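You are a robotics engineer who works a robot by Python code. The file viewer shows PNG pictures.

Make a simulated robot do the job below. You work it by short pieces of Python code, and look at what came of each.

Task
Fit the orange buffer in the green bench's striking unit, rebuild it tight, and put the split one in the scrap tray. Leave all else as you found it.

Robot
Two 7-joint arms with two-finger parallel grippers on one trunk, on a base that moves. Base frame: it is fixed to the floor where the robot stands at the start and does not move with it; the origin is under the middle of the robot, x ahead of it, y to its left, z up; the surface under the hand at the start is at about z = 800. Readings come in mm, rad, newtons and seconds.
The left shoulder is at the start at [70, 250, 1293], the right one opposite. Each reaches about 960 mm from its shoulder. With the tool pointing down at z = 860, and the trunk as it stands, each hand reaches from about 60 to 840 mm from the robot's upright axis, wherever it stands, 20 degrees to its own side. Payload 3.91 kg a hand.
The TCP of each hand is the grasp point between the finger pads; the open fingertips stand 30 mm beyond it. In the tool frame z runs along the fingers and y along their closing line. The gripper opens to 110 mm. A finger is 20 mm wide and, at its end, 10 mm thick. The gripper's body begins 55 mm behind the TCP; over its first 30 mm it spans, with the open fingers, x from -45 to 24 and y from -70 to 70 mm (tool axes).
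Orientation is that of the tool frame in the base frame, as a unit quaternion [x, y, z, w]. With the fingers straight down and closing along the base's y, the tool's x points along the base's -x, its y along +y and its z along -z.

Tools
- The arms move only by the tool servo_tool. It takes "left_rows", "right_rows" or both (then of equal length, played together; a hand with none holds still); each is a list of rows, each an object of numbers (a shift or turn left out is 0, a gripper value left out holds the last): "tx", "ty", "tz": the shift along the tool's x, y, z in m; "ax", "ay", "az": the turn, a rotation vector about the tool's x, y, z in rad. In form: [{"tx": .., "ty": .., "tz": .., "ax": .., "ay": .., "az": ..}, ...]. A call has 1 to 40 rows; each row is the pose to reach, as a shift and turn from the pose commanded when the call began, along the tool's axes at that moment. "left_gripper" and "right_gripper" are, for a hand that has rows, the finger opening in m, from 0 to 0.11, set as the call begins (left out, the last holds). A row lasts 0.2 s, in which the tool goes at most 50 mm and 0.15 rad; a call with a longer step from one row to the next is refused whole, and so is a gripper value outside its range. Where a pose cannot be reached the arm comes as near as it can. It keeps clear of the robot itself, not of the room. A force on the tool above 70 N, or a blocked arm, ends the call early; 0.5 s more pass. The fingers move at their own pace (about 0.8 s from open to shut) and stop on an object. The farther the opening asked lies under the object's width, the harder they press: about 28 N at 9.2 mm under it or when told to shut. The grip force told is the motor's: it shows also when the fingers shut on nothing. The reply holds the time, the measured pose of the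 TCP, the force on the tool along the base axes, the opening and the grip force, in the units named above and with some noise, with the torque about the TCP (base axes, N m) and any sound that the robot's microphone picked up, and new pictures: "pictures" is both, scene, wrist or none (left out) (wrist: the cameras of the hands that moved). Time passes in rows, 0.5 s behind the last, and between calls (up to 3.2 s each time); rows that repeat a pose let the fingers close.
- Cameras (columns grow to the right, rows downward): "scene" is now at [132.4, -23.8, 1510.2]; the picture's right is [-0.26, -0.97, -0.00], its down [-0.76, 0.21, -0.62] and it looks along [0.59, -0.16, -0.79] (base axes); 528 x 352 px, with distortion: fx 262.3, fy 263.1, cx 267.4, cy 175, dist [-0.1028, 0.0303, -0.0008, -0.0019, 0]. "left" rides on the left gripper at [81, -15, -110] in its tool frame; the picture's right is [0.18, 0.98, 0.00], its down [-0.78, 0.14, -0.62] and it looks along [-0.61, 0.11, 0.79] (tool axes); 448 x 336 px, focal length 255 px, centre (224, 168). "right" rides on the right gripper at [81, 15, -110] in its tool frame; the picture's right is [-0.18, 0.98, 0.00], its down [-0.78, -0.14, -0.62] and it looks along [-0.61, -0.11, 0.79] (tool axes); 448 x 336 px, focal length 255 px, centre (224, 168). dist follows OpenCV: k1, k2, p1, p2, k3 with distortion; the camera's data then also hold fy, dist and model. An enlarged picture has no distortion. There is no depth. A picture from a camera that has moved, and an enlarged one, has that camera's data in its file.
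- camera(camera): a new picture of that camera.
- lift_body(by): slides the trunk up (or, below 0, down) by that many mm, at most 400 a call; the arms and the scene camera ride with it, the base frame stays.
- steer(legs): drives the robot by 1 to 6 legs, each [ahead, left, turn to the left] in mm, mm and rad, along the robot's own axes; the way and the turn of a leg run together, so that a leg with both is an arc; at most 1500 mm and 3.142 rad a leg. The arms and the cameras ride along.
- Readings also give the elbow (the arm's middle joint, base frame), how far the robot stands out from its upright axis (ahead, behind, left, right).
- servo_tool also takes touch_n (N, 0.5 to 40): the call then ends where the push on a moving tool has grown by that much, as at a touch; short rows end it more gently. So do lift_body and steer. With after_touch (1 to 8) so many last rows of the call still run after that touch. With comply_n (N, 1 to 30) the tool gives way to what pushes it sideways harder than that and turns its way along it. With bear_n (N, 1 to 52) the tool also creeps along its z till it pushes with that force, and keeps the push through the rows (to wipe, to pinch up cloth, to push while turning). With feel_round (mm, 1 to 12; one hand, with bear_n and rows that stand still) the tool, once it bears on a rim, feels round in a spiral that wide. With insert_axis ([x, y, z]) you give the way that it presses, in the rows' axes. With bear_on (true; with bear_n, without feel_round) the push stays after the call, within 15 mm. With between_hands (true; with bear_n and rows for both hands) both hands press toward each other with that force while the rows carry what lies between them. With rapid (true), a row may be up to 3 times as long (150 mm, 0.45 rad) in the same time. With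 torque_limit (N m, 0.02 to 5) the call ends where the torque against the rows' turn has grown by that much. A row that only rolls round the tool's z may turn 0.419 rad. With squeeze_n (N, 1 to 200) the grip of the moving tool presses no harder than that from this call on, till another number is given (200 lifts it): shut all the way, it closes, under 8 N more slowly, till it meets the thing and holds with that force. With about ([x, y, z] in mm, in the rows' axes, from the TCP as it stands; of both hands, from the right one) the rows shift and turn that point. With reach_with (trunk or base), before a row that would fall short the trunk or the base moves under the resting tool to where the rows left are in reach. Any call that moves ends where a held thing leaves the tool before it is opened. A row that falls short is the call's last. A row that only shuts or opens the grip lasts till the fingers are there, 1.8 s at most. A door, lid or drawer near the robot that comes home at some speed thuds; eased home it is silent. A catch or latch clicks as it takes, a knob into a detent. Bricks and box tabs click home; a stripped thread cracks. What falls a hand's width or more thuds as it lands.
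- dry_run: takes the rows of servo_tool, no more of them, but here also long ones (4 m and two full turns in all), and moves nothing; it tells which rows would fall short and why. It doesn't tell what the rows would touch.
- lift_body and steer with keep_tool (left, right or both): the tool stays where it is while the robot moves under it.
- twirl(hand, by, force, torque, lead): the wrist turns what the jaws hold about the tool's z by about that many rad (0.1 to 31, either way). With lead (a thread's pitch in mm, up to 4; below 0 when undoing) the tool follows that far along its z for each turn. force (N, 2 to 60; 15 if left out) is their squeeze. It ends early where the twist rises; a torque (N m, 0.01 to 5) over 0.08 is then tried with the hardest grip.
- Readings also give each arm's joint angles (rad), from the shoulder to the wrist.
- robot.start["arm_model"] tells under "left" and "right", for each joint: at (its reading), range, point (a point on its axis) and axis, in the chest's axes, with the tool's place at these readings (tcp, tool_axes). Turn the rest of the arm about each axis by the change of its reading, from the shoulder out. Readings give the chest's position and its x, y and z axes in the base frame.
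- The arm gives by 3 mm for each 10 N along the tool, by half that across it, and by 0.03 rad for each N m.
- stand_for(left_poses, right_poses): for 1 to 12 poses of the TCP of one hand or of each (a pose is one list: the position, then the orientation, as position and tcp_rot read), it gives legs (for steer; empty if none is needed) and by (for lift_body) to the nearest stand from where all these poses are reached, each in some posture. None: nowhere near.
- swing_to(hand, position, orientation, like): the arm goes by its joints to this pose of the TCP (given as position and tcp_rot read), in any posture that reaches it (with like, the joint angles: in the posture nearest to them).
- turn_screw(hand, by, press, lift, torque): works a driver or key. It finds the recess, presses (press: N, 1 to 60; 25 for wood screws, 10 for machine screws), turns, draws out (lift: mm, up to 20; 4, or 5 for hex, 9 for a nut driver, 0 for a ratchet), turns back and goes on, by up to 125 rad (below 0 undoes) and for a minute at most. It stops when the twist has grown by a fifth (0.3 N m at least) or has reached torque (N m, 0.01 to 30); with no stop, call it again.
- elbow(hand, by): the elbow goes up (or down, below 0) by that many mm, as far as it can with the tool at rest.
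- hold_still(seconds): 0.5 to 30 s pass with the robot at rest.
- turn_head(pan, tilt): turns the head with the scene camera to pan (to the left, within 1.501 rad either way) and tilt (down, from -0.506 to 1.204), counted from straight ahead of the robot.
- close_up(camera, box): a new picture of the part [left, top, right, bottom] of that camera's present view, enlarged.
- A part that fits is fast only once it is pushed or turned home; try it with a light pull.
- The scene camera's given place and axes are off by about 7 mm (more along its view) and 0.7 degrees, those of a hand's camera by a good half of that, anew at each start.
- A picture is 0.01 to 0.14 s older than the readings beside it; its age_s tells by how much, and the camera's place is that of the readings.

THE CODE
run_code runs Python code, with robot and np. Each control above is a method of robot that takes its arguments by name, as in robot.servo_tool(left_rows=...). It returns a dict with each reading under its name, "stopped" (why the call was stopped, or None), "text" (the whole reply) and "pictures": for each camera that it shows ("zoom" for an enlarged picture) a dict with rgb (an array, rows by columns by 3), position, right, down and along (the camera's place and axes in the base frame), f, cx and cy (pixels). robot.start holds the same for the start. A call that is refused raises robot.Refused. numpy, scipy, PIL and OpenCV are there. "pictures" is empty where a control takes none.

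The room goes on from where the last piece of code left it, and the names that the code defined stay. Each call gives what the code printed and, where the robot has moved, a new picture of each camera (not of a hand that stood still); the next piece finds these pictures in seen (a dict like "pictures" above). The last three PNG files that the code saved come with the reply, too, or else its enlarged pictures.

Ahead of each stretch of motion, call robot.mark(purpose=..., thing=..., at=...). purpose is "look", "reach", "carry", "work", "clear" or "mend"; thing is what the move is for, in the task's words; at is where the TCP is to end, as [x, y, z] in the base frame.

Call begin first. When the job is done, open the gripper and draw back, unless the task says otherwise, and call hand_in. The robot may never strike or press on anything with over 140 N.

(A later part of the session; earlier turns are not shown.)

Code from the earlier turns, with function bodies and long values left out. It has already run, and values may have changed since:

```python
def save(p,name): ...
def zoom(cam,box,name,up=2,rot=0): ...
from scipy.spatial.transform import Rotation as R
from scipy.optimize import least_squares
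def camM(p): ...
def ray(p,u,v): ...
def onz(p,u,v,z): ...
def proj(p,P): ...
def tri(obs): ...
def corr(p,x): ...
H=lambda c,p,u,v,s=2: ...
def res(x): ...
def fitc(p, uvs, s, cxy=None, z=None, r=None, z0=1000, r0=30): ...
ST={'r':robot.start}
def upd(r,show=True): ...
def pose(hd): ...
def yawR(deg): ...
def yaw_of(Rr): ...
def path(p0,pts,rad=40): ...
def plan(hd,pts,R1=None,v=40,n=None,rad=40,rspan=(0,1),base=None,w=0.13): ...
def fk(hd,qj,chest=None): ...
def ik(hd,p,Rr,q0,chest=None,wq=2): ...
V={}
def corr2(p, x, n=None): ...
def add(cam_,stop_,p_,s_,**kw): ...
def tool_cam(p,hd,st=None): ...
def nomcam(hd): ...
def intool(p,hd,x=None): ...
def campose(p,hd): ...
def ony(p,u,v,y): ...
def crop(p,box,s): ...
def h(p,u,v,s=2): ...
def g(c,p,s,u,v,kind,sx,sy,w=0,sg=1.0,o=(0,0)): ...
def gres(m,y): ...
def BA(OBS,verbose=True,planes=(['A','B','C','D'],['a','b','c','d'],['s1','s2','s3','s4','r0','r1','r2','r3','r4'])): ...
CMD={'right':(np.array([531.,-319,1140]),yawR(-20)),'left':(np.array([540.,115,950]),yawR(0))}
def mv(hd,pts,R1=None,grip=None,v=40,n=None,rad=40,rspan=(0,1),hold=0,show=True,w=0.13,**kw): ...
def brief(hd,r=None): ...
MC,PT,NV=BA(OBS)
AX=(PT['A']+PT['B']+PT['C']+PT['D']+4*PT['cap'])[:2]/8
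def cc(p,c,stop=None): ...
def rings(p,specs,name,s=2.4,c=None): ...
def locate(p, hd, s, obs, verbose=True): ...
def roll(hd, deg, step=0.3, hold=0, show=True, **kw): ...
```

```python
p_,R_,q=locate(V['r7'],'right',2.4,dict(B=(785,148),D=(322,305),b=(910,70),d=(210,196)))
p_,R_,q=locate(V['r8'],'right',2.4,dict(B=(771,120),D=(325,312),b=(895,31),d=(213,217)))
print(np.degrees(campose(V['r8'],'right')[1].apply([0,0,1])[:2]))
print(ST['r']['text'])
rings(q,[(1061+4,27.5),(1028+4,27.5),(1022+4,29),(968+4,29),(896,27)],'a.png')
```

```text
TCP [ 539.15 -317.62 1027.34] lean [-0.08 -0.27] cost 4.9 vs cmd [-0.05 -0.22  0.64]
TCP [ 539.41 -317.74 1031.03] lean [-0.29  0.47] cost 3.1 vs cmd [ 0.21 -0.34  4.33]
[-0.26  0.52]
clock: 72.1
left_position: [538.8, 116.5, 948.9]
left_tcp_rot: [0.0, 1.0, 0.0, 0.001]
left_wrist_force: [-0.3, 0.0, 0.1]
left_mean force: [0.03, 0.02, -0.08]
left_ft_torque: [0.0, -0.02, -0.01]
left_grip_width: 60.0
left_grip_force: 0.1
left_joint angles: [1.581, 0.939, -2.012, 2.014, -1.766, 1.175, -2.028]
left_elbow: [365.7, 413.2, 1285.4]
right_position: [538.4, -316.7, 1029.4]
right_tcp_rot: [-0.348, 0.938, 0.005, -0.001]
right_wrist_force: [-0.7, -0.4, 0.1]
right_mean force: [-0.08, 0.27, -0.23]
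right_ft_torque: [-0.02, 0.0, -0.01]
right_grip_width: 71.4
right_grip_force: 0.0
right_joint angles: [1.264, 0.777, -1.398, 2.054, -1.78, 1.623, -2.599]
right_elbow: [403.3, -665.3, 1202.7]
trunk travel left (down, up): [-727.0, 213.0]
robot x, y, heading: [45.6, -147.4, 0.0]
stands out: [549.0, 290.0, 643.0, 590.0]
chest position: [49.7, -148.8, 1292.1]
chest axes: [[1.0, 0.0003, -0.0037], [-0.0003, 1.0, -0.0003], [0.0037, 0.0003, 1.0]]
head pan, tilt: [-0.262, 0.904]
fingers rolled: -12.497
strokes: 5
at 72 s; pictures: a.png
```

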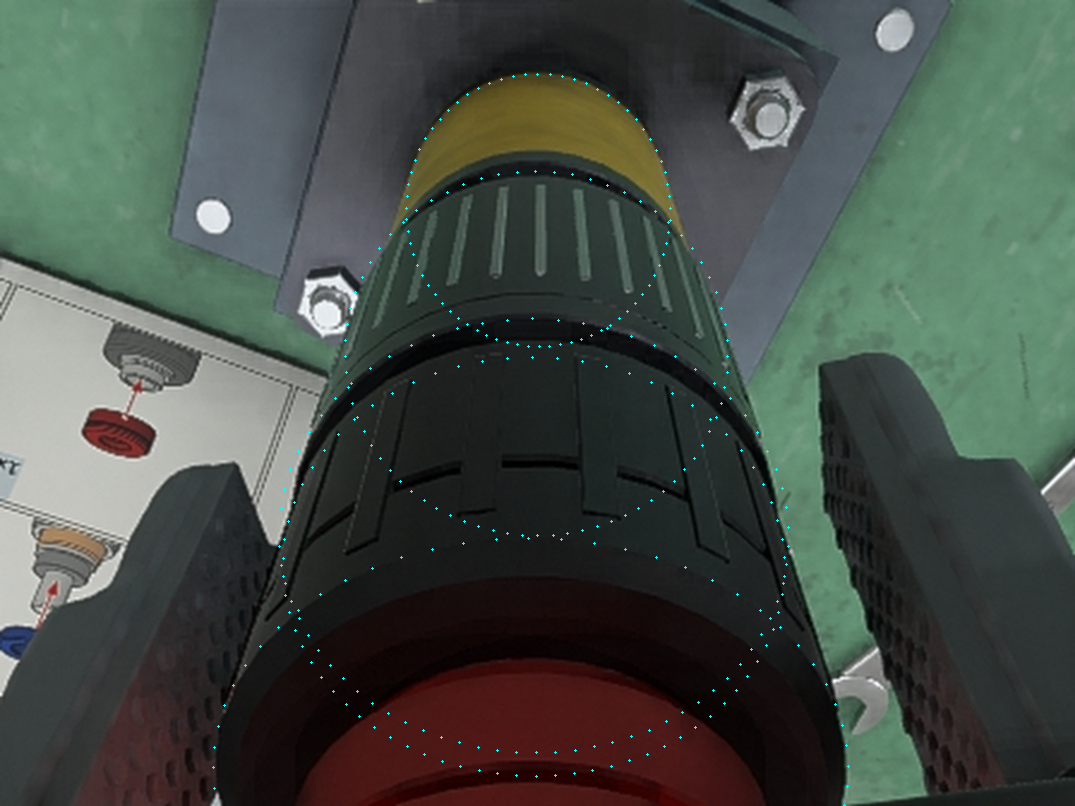

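```python
robot.mark(purpose='work',thing='striking unit nose',at=[539,-317.4,1034])
r=upd(robot.twirl(hand='right',by=-12.5,force=30,lead=-1.5),False); brief('right')
V['r9']=zoom('right',[100,20,340,200],'a.png',2.4)
V['s9']=zoom('scene',[265,175,305,215],'b.png',2)
```

```text
right t 124.5 p [ 539.2 -318.2 1031.7] yaw 37.0 lean [-0.14 -0.65] F [0.8, -0.2, -0.3] T [-0.01, -0.01, -0.03] w 71.4 gf 0.0 j [1.236, 0.763, -1.36, 2.053, -1.799, 1.669, -2.532] el [403.3, -657.2, 1195.2]
   > left_mean force: [-0.02, -0.03, 0.06]
   > right_mean force: [-0.05, 0.55, -0.3]
   > fingers rolled: -12.497
   > strokes: 5
a.png 1.87 times; it has an f, cx and cy of its own (336, 448, 3) 475.3 231.5 276.3
b.png 8.84 times; it has an f, cx and cy of its own (354, 528, 3) 2318.8 107.3 -0.1
at 125 s; pictures: scene, right, a.png, b.png
```

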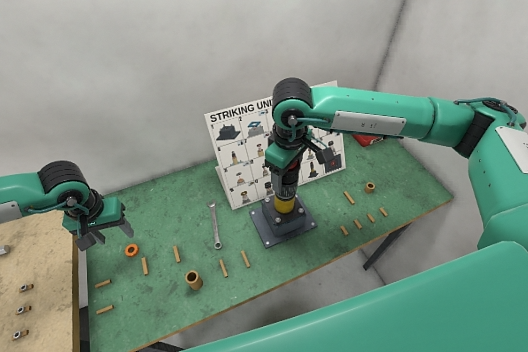

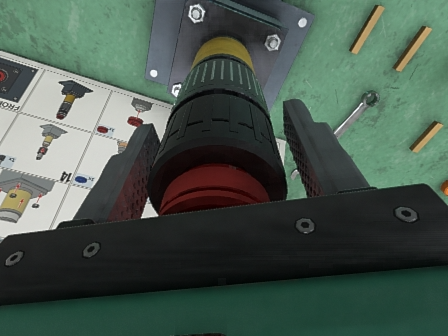

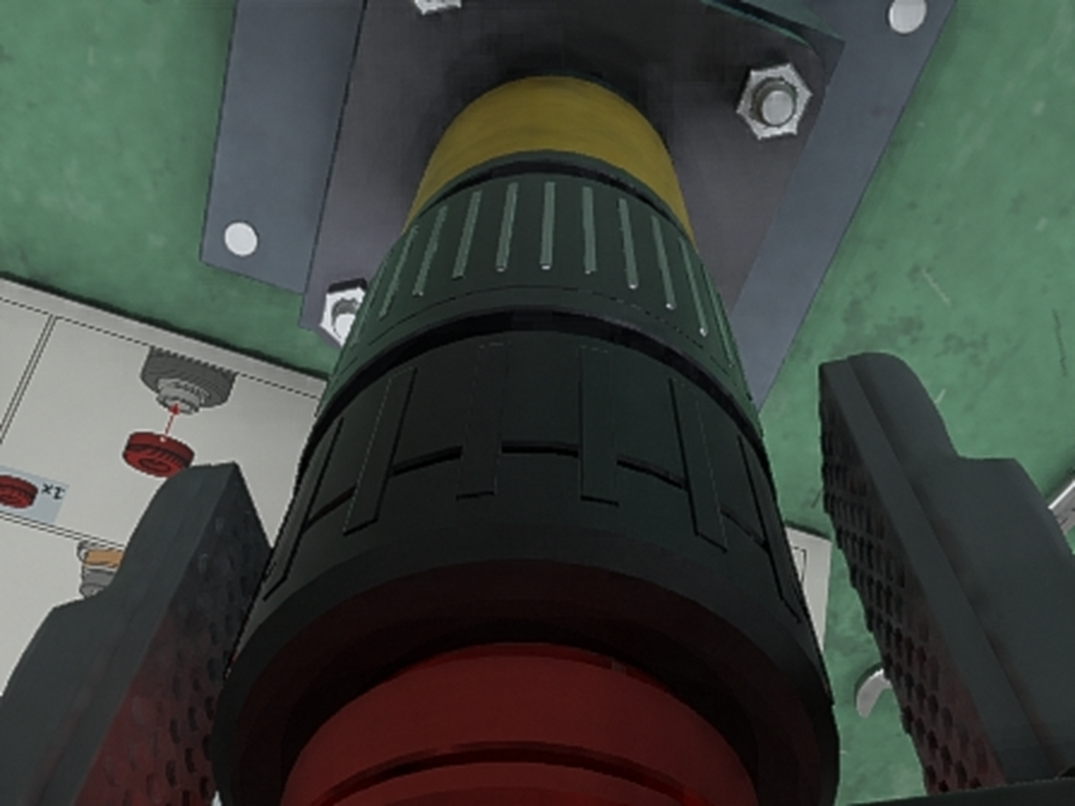

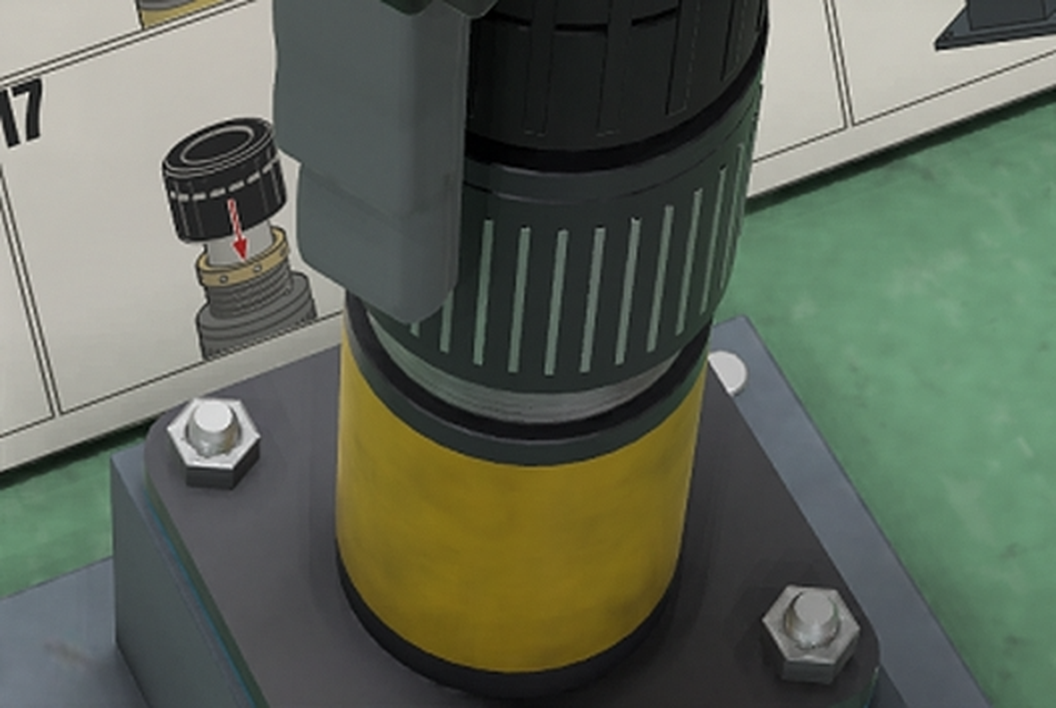

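```python
p_,R_,q=locate(V['r9'],'right',2.4,dict(B=(777,106),b=(907,14),d=(241,239)))
CMD['right']=(p_,R_)
robot.mark(purpose='reach',thing='striking unit nose',at=[539.2,-317.4,1030.5])
r=mv('right',[(539.2,-317.4,1030.5)],yawR(37),n=2,grip=66)
r=upd(robot.servo_tool(right_rows=[{}]*3,right_gripper=0.0),False); brief('right')
V['r10']=zoom('right',[100,20,340,200],'a.png',2.4)
```

```text
TCP [ 539.93 -317.84 1034.09] lean [-0.34 -0.68] cost 4.8 vs cmd [ 0.73 -0.44  7.39]
right t 125.4 p [ 537.3 -318.8 1028.2] yaw 37.2 lean [0.07 0.15] F [-0.2, 0.1, -0.1] T [0.0, -0.01, -0.04] w 65.7 gf 0.1 j [1.225, 0.771, -1.36, 2.061, -1.81, 1.651, -2.534] el [398.3, -661.5, 1196.1]
right t 126.3 p [ 537.6 -318.6 1028.2] yaw 37.2 lean [-0.04  0.11] F [0.0, 0.9, 0.0] T [0.03, -0.02, 0.04] w 56.9 gf 28.2 j [1.225, 0.77, -1.36, 2.059, -1.81, 1.651, -2.534] el [400.0, -661.4, 1198.2]
   > left_mean force: [0.15, -0.13, 0.06]
   > right_mean force: [-0.12, -0.63, -0.02]
a.png 1.87 times; it has an f, cx and cy of its own (336, 448, 3) 475.3 231.5 276.3
at 126 s; pictures: scene, right, a.png
```

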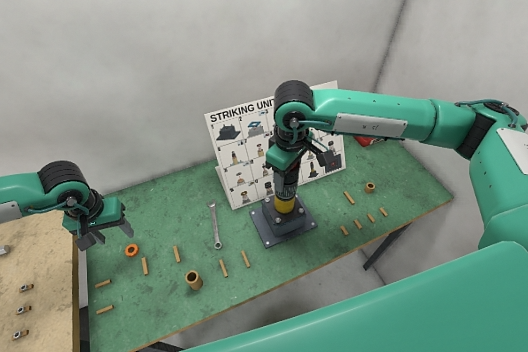

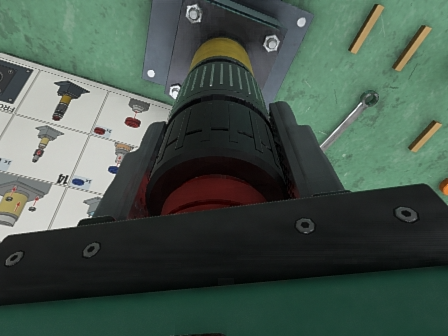

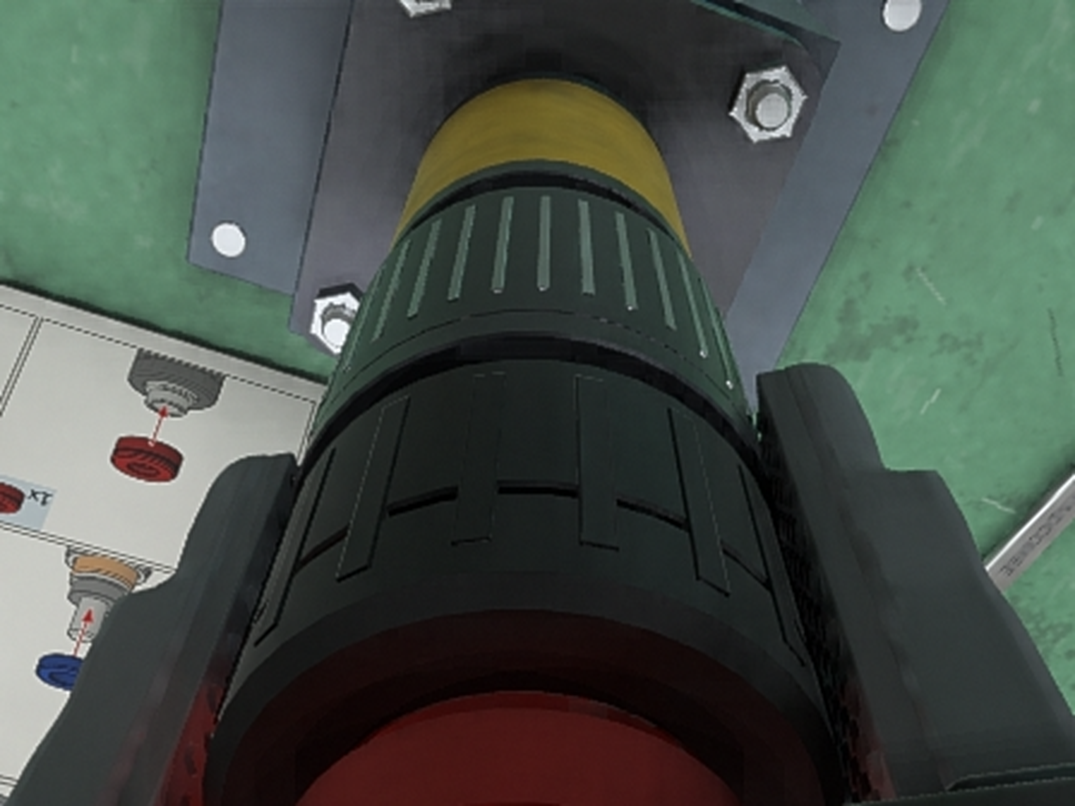

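```python
p_,R_,q=locate(V['r10'],'right',2.4,dict(B=(769,107),D=(336,328),b=(901,11),d=(228,240)))
CMD['right']=(p_,yawR(37)); NGRIP=(p_.copy(),37)
robot.mark(purpose='carry',thing='striking unit nose',at=[545,-745,866])
r=mv('right',[p_+[0,0,10]],n=5,touch_n=16,hold=2)
V['s11']=zoom('scene',[265,170,305,210],'b.png',2)
```

```text
TCP [ 538.46 -317.22 1030.03] lean [ 0.05 -0.07] cost 12.8 vs cmd [-0.74  0.18 -0.47]
right t 127.9 p [ 539.1 -316.9 1039.1] yaw 37.1 lean [ 0.04 -0.11] F [-0.5, -0.1, -7.2] T [-0.03, 0.02, 0.02] w 56.9 gf 27.9 j [1.241, 0.768, -1.349, 2.063, -1.789, 1.669, -2.529] el [402.9, -664.5, 1198.3]
   > left_mean force: [0.03, -0.4, -0.37]
   > right_mean force: [0.1, -0.53, -6.81]
b.png 8.84 times; it has an f, cx and cy of its own (354, 528, 3) 2318.8 107.3 44.0
at 128 s; pictures: scene, right, b.png
```

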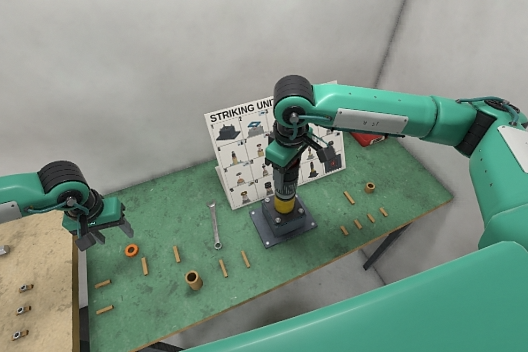

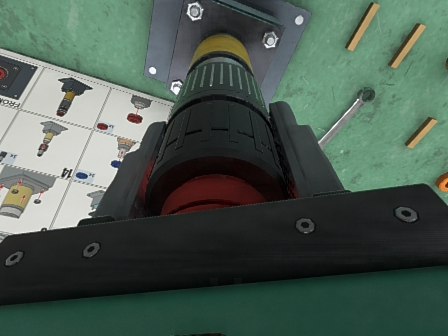

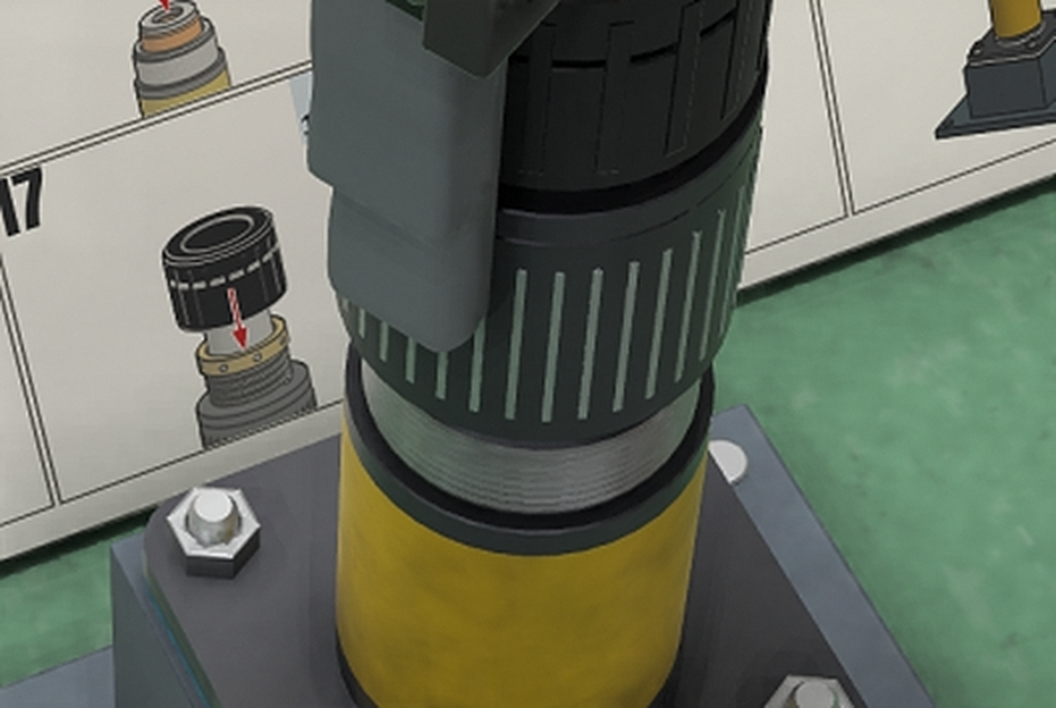

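```python
r=mv('right',[CMD['right'][0]+[0,0,85]],v=14)
V['s12']=zoom('scene',[258,150,318,215],'b.png',3)
V['r12']=zoom('right',[140,0,320,135],'a.png',2.4)
```

```text
right t 130.0 p [ 537.5 -318.7 1125.1] yaw 37.0 lean [ 0.04 -0.11] F [-0.4, 0.2, -6.3] T [0.0, 0.01, -0.03] w 56.9 gf 28.1 j [1.365, 0.759, -1.258, 2.079, -1.623, 1.789, -2.499] el [414.5, -659.6, 1239.6]
b.png 5.43 times; it has an f, cx and cy of its own (354, 528, 3) 1425.4 150.9 135.8
a.png 2.49 times; it has an f, cx and cy of its own (336, 448, 3) 633.8 209.1 418.1
at 130 s; pictures: scene, right, b.png, a.png
```

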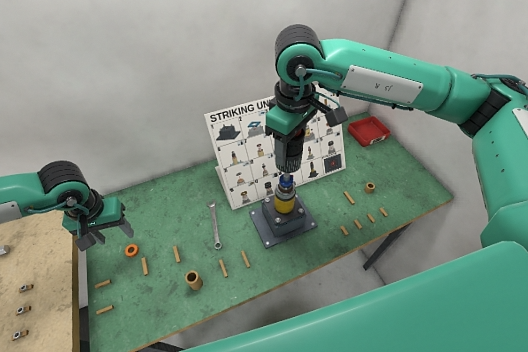

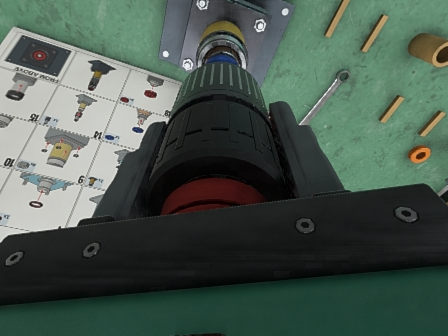

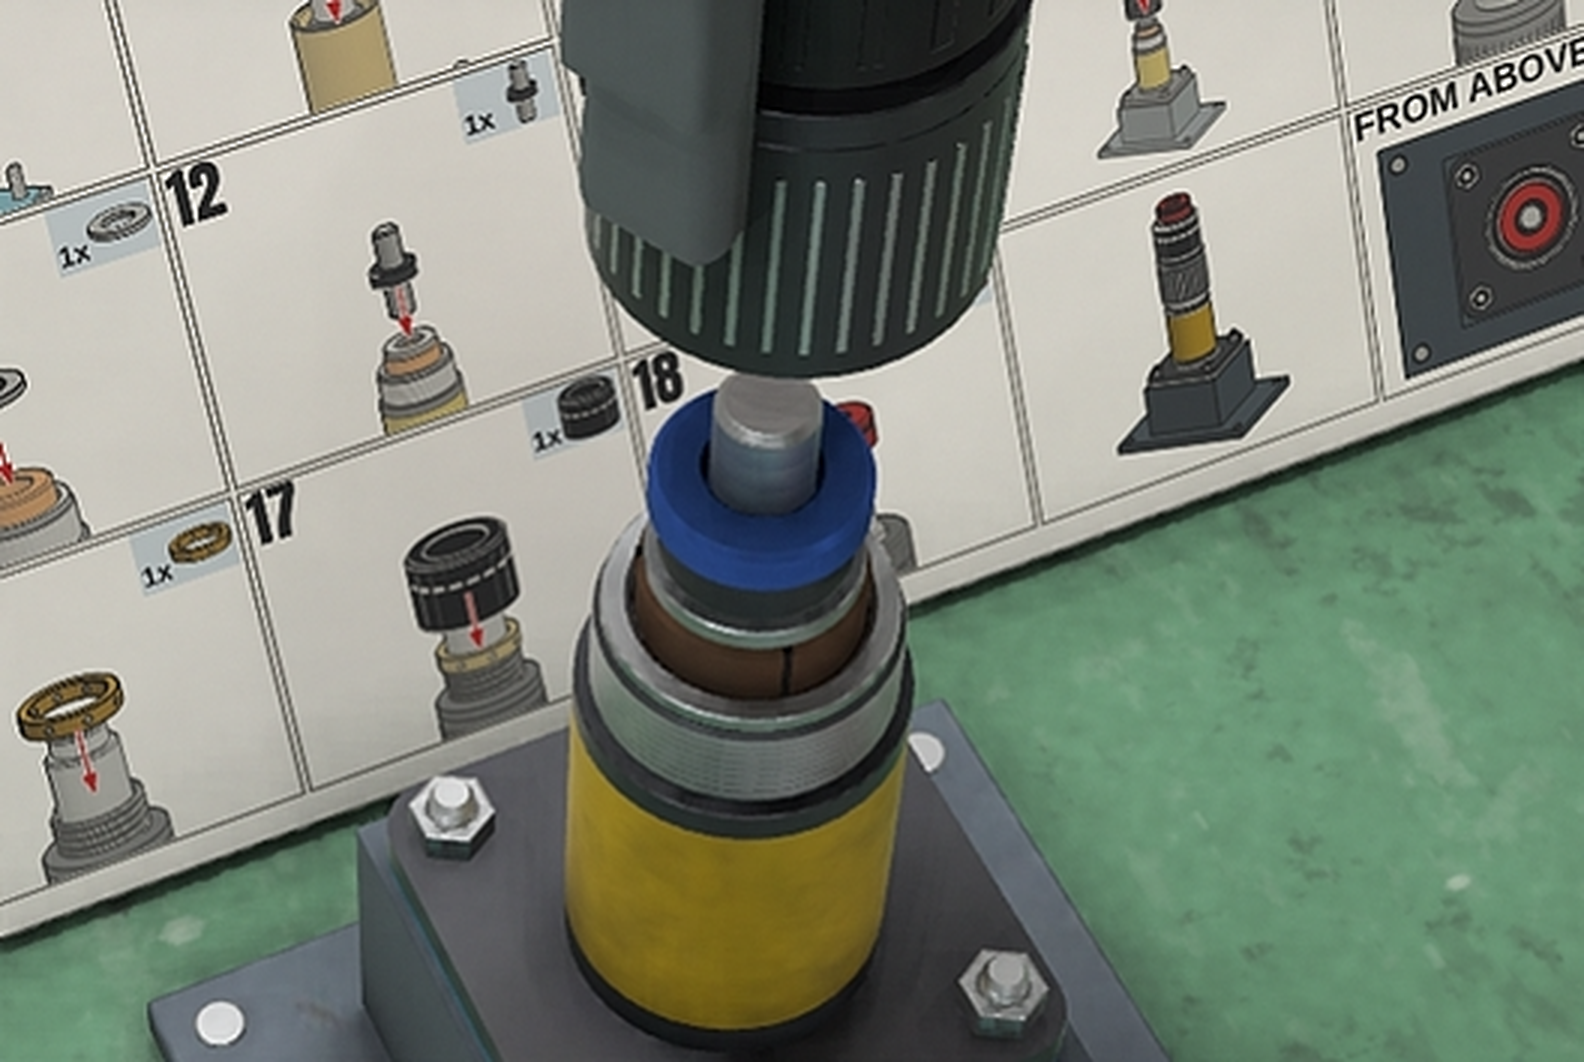

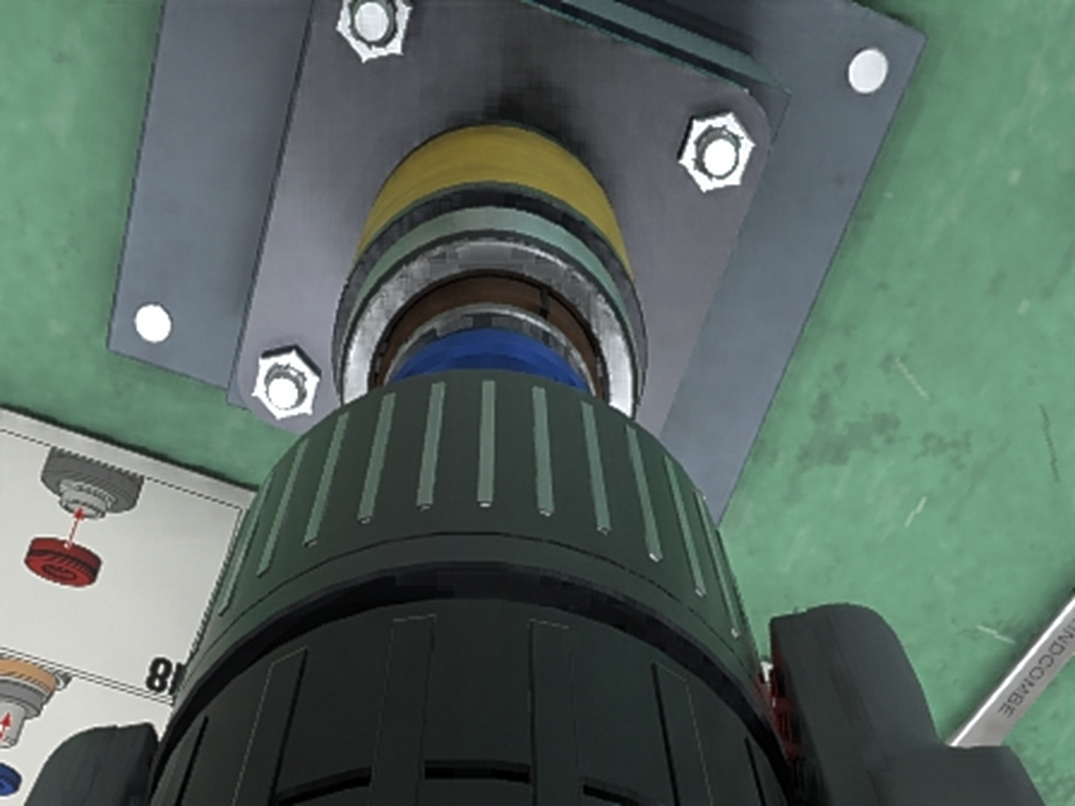

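```python
p_,R_,q=locate(V['r12'],'right',2.4,dict(C=(372,20),B=(718,157),D=(283,389),b=(868,70),d=(153,323)))
c_=cc(V['s12'],0,2)
print('anvil top',fitc(c_,[(714,405),(768,375),(822,410),(768,446)],3,AX,z0=1035))
tg=[(545,-480,1125),(545,-745,1010),(545,-745,885)]
print(robot.dry_run(right_rows=plan('right',tg,yawR(-30),base=CMD['right'],rad=100,rspan=(0,.7)))['text'])
r=mv('right',tg,yawR(-30),v=35,rad=100,rspan=(0,.7))
```

```text
TCP [ 538.53 -318.21 1125.33] lean [-0.05 -0.06] cost 4.3 vs cmd [ 0.07 -0.99  0.3 ]
anvil top (array([ 539.17, -317.43, 1512.15,  389.41]), 0.0)
every row is in reach
right t 135.6 p [ 544.1 -743.1  883.9] yaw -30.1 lean [0.17 0.19] F [-0.6, -0.9, -6.5] T [-0.01, 0.01, 0.01] w 56.9 gf 28.1 j [0.918, 1.339, -1.349, 1.506, -1.696, 1.141, -2.438] el [207.4, -784.1, 1233.0]
at 136 s; pictures: scene, right
```

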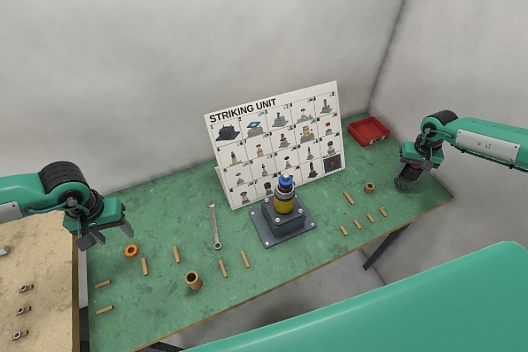

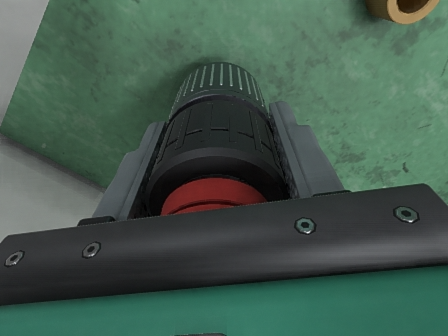

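```python
r=mv('right',[(545,-745,858)],n=12,touch_n=4)
print(campose(robot.camera(camera='right')['pictures']['right'],'right')[0])
V['s13']=zoom('scene',[380,150,440,200],'b.png',2)
```

```text
STOPPED stopped in row 10 (right hand): the force on the tool changed by as much as was asked; the commanded pose now lies on the row's line, as far along as the tool got
right t 138.1 p [ 547.3 -744.7  863.4] yaw -30.1 lean [0.31 0.27] F [0.7, -0.5, -7.4] T [-0.01, -0.02, -0.01] w 56.9 gf 28.3 j [0.892, 1.312, -1.356, 1.471, -1.702, 1.107, -2.445] el [214.2, -781.7, 1219.4]
   > stopped in row 10 (right hand): the force on the tool changed by as much as was asked; the commanded pose now lies on the row's line, as far along as the tool got
[ 546.03 -744.17  861.8 ]
b.png 6.78 times; it has an f, cx and cy of its own (354, 528, 3) 1777.6 -739.4 176.1
at 138 s; pictures: scene, right, b.png
```

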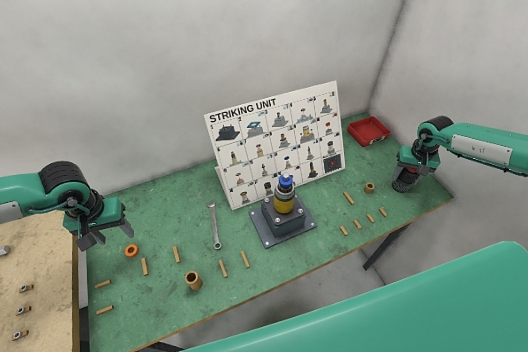

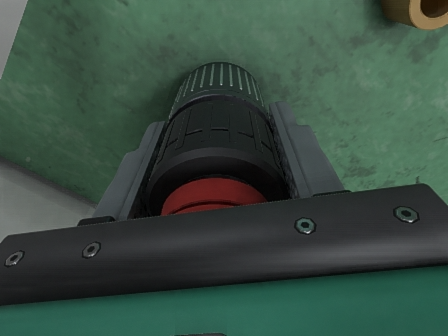

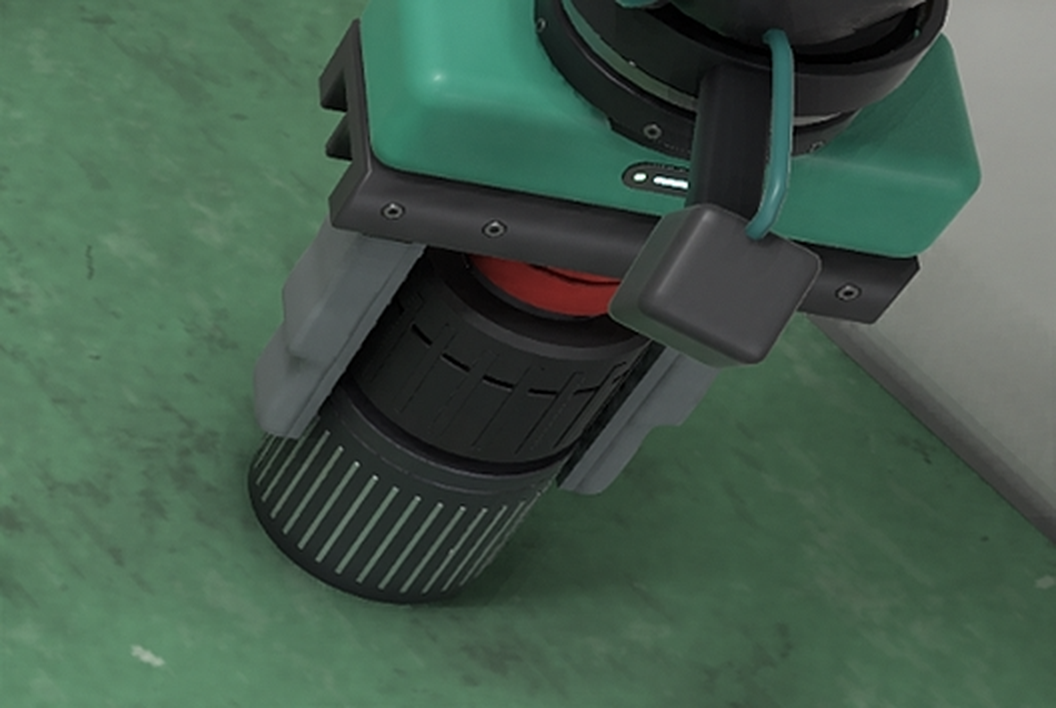

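```python
CMD['right']=(np.array([545.8,-744.5,862.5]),yawR(-30))
r=mv('right',[(545.8,-744.5,860.5)],n=2,hold=2)
```

```text
right t 139.0 p [ 547.3 -744.4  863.3] yaw -30.0 lean [ 0.11 -0.03] F [-0.3, 0.0, -2.7] T [-0.09, 0.12, -0.02] w 56.9 gf 27.9 j [0.892, 1.309, -1.356, 1.47, -1.705, 1.108, -2.442] el [214.4, -780.3, 1219.4]
   > left_mean force: [-0.02, 0.18, 0.26]
   > right_mean force: [-0.85, -0.45, -2.56]
at 139 s; pictures: scene
```

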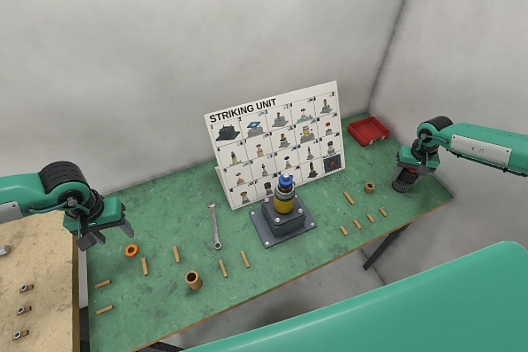

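```python
NSET=(CMD['right'][0].copy(),-30)
V['s14']=zoom('scene',[264,170,308,206],'a.png',3)
```

```text
a.png 9.82 times; it has an f, cx and cy of its own (354, 528, 3) 2576.4 80.3 48.8
at 139 s; pictures: a.png
```

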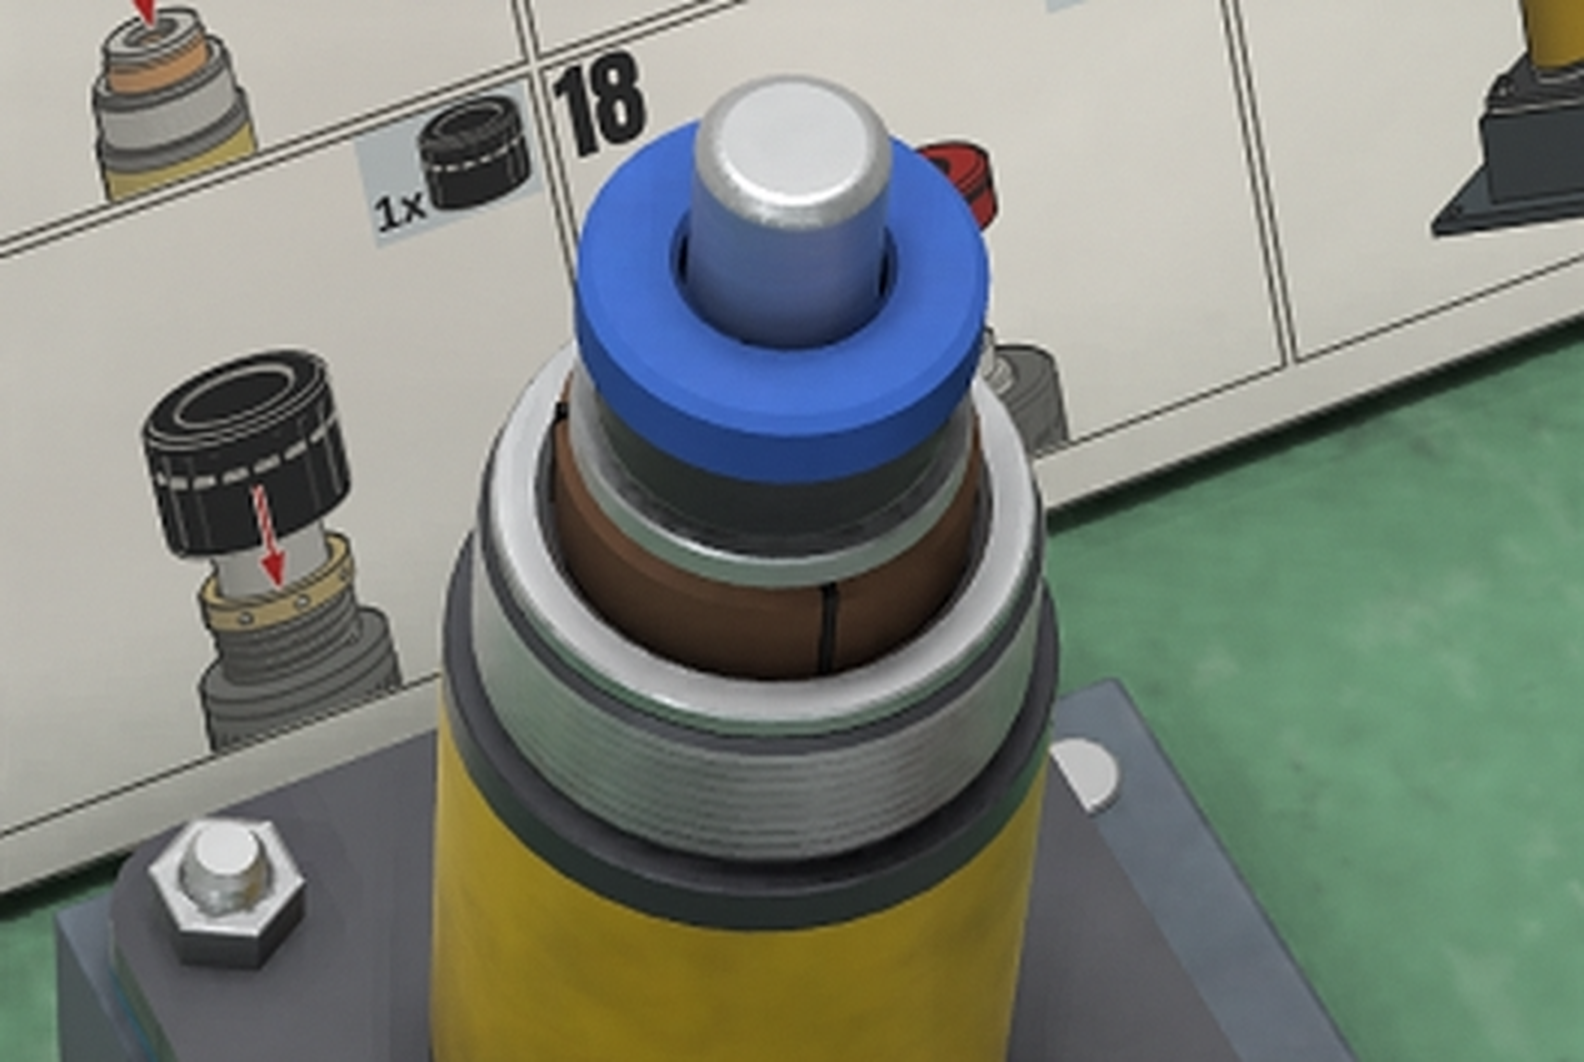

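```python
def fitc(p,uvs,s,cxy=None,z=None,r=None,z0=1000,r0=20):
    # horizontal circle through pixels, residual in pixels
    t=np.linspace(0,2*np.pi,720,endpoint=False); UV=np.array([h(p,u,v,s)[1:] for u,v in uvs])
    def un(x):
        x=list(x); c=cxy if cxy is not None else (x.pop(0),x.pop(0)); zz=z if z is not None else x.pop(0); rr=r if r is not None else x.pop(0); return np.array(c),zz,rr
    def f(x):
        c,zz,rr=un(x); out=[]
        for u,v in UV:
            P=onz(p,u,v,zz); d=P[:2]-c; n=np.linalg.norm(d); Q=np.r_[c+d/n*rr,zz]
            out.append(np.sign(n-rr)*np.linalg.norm(proj(p,Q)[0]-[u,v]))
        return out
    x0=[]
    if cxy is None: x0+=list(np.mean([onz(p,u,v,z if z is not None else z0)[:2] for u,v in UV],0))
    if z is None:x0+=[z0]
    if r is None:x0+=[r0]
    so=least_squares(f,x0); c,zz,rr=un(so.x); return np.round(np.r_[c,zz,rr],2),round(float(np.std(so.fun)),2)
c0=cc(V['s14'],0,2)
# re-register on stud A
uv=np.array(h(c0,226,848,3)[1:]); d=uv-proj(c0,PT['A'])[0]; print('shift',d); c0['cx']+=d[0]; c0['cy']+=d[1]
for nm_,uvs,z0,r0 in [('anvil flat',[(720,140),(795,82),(870,145),(795,202)],1035,6),
 ('anvil edge',[(694,155),(730,210),(790,231),(850,215),(890,160)],1034,8),
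 ('blue top',[(578,270),(640,385),(780,436),(900,405),(988,290),(640,160),(950,185)],1015,17),
 ('blue hole',[(671,262),(720,332),(790,350),(860,325),(897,265)],1015,9),
 ('blue bot',[(580,335),(650,440),(780,483),(900,452),(978,365)],1008,17),
 ('collar bot',[(600,440),(660,520),(780,558),(880,530),(945,455)],998,15),
 ('washer top',[(570,410),(640,520),(780,566),(890,535),(968,440)],997,17),
 ('washer bot',[(572,445),(640,542),(780,588),(890,556),(966,470)],994,17),
 ('buffer shoulder',[(556,450),(620,560),(700,603),(780,613),(900,578),(978,470)],992,18),
 ('rim inner',[(552,500),(620,625),(780,682),(900,645),(985,520)],982,19),
 ('rim outer',[(483,500),(560,655),(760,735),(930,685),(1037,520)],982,24),
 ('thread bot',[(474,620),(570,790),(760,861),(920,812),(1030,640)],965,25),
 ('shoulder',[(444,640),(540,815),(760,898),(940,840),(1058,660)],962,27)]:
    print(nm_,fitc(c0,uvs,3,AX,z0=z0,r0=r0))
cl=cc(V['l2'],1,2)
print('new buffer flat',fitc(cl,[(316,430),(540,221),(765,435),(540,650)],2.4,z=PT['buf'][2]))
print('outer',fitc(cl,[(295,420),(540,191),(784,425),(540,662),(370,260),(712,265)],2.4,z=PT['buf'][2]-1.2))
o=fitc(cl,[(415,437),(540,320),(664,437),(540,558)],2.4,z=PT['buf'][2]-.7); print('hole',o)
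print('bottom',fitc(cl,[(540,144),(420,180),(660,180),(325,290),(750,280)],2.4,o[0][:2],z0=808,r0=18),fitc(cl,[(540,496),(470,478),(610,478),(430,435),(652,435)],2.4,o[0][:2],z0=808,r0=9))
ct=cc(V['r3c'],2,3)
print('tube hole',fitc(ct,[(720,402),(760,367),(788,385),(748,424)],2.4,z=PT['tube'][2]),fitc(ct,[(701,408),(768,351),(809,380),(742,440)],2.4,z=PT['tube'][2]))
```

```text
shift [-1.28  0.59]
anvil flat (array([  539.17,  -317.43, 16062.58, 12045.68]), 14.12)
anvil edge (array([ 539.17, -317.43, 1025.51,    7.92]), 0.67)
blue top (array([ 539.17, -317.43, 1009.73,   16.7 ]), 1.28)
blue hole (array([ 539.17, -317.43, 1011.51,    9.3 ]), 0.78)
blue bot (array([ 539.17, -317.43, 1003.45,   16.78]), 1.21)
collar bot (array([ 539.17, -317.43,  990.46,   14.99]), 1.27)
washer top (array([ 539.17, -317.43,  991.96,   16.87]), 0.59)
washer bot (array([ 539.17, -317.43,  989.02,   16.97]), 0.95)
buffer shoulder (array([ 539.17, -317.43,  986.49,   17.93]), 0.44)
rim inner (array([ 539.17, -317.43,  977.74,   18.52]), 2.09)
rim outer (array([ 539.17, -317.43,  977.3 ,   23.61]), 0.81)
thread bot (array([ 539.17, -317.43,  959.36,   24.21]), 1.12)
shoulder (array([ 539.17, -317.43,  957.58,   26.79]), 1.09)
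new buffer flat (array([555.26, 124.99, 820.86,  16.26]), 0.33)
outer (array([555.31, 124.86, 819.66,  17.78]), 0.66)
hole (array([555.36, 124.95, 820.16,   9.05]), 0.17)
bottom (array([555.36, 124.95, 808.06,  17.33]), 0.55) (array([555.36, 124.95, 807.53,   9.71]), 1.21)
tube hole (array([ 563.13, -625.91,  834.25,    8.84]), 0.21) (array([ 563.15, -626.24,  834.25,   13.85]), 0.07)
at 139 s; pictures: none, as the robot has not moved
```

```python
def mv2(hd,pts,R1=None,grip=None,wait=0,v=40,rad=40,rspan=(0,1),n=None,show=True,**kw):
    base=CMD[hd]; R1=base[1] if R1 is None else R1
    rows=[{}]*wait+plan(hd,pts,R1,v=v,n=n,rad=rad,rspan=rspan,base=base)
    a={hd+'_rows':rows}; a.update(kw)
    if grip is not None: a[hd+'_gripper']=grip/1000
    r=upd(robot.servo_tool(**a),False)
    if r['stopped']: print('STOPPED',r['stopped']); CMD[hd]=pose(hd)
    else: CMD[hd]=(np.array(pts[-1],float),R1)
    if show: brief(hd,r)
    return r
robot.mark(purpose='clear',thing='striking unit nose',at=[545.8,-744.5,975])
r=mv2('right',[(545.8,-744.5,975)],grip=76,wait=2,v=30)
V['r15']=zoom('right',[140,0,320,135],'b.png',2.4)
robot.mark(purpose='reach',thing='anvil with blue ring and washer',at=[539,-317.4,1070])
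r=mv2('right',[(545,-690,1075),(539,-400,1085),(539,-317.4,1070)],yawR(-25),grip=48,v=45,rad=60)
V['r16']=zoom('right',[164,30,284,150],'a.png',3)
```

```text
right t 142.4 p [ 545.1 -745.7  975.1] yaw -30.1 lean [0.03 0.11] F [-0.7, 0.0, 0.1] T [0.02, 0.0, -0.01] w 75.9 gf 0.1 j [1.007, 1.419, -1.253, 1.606, -1.662, 1.33, -2.431] el [189.0, -792.6, 1254.8]
b.png 2.49 times; it has an f, cx and cy of its own (336, 448, 3) 633.8 209.1 418.1
right t 146.5 p [ 537.4 -317.5 1069.8] yaw -24.8 lean [0.36 0.04] F [-1.6, -0.1, 0.2] T [-0.01, 0.0, -0.01] w 47.7 gf 0.0 j [1.239, 0.757, -1.258, 2.077, -1.752, 1.752, -1.443] el [406.6, -658.8, 1201.5]
a.png 2.80 times; it has an f, cx and cy of its own (336, 448, 3) 713.0 224.0 386.4
at 147 s; pictures: scene, right, b.png, a.png
```

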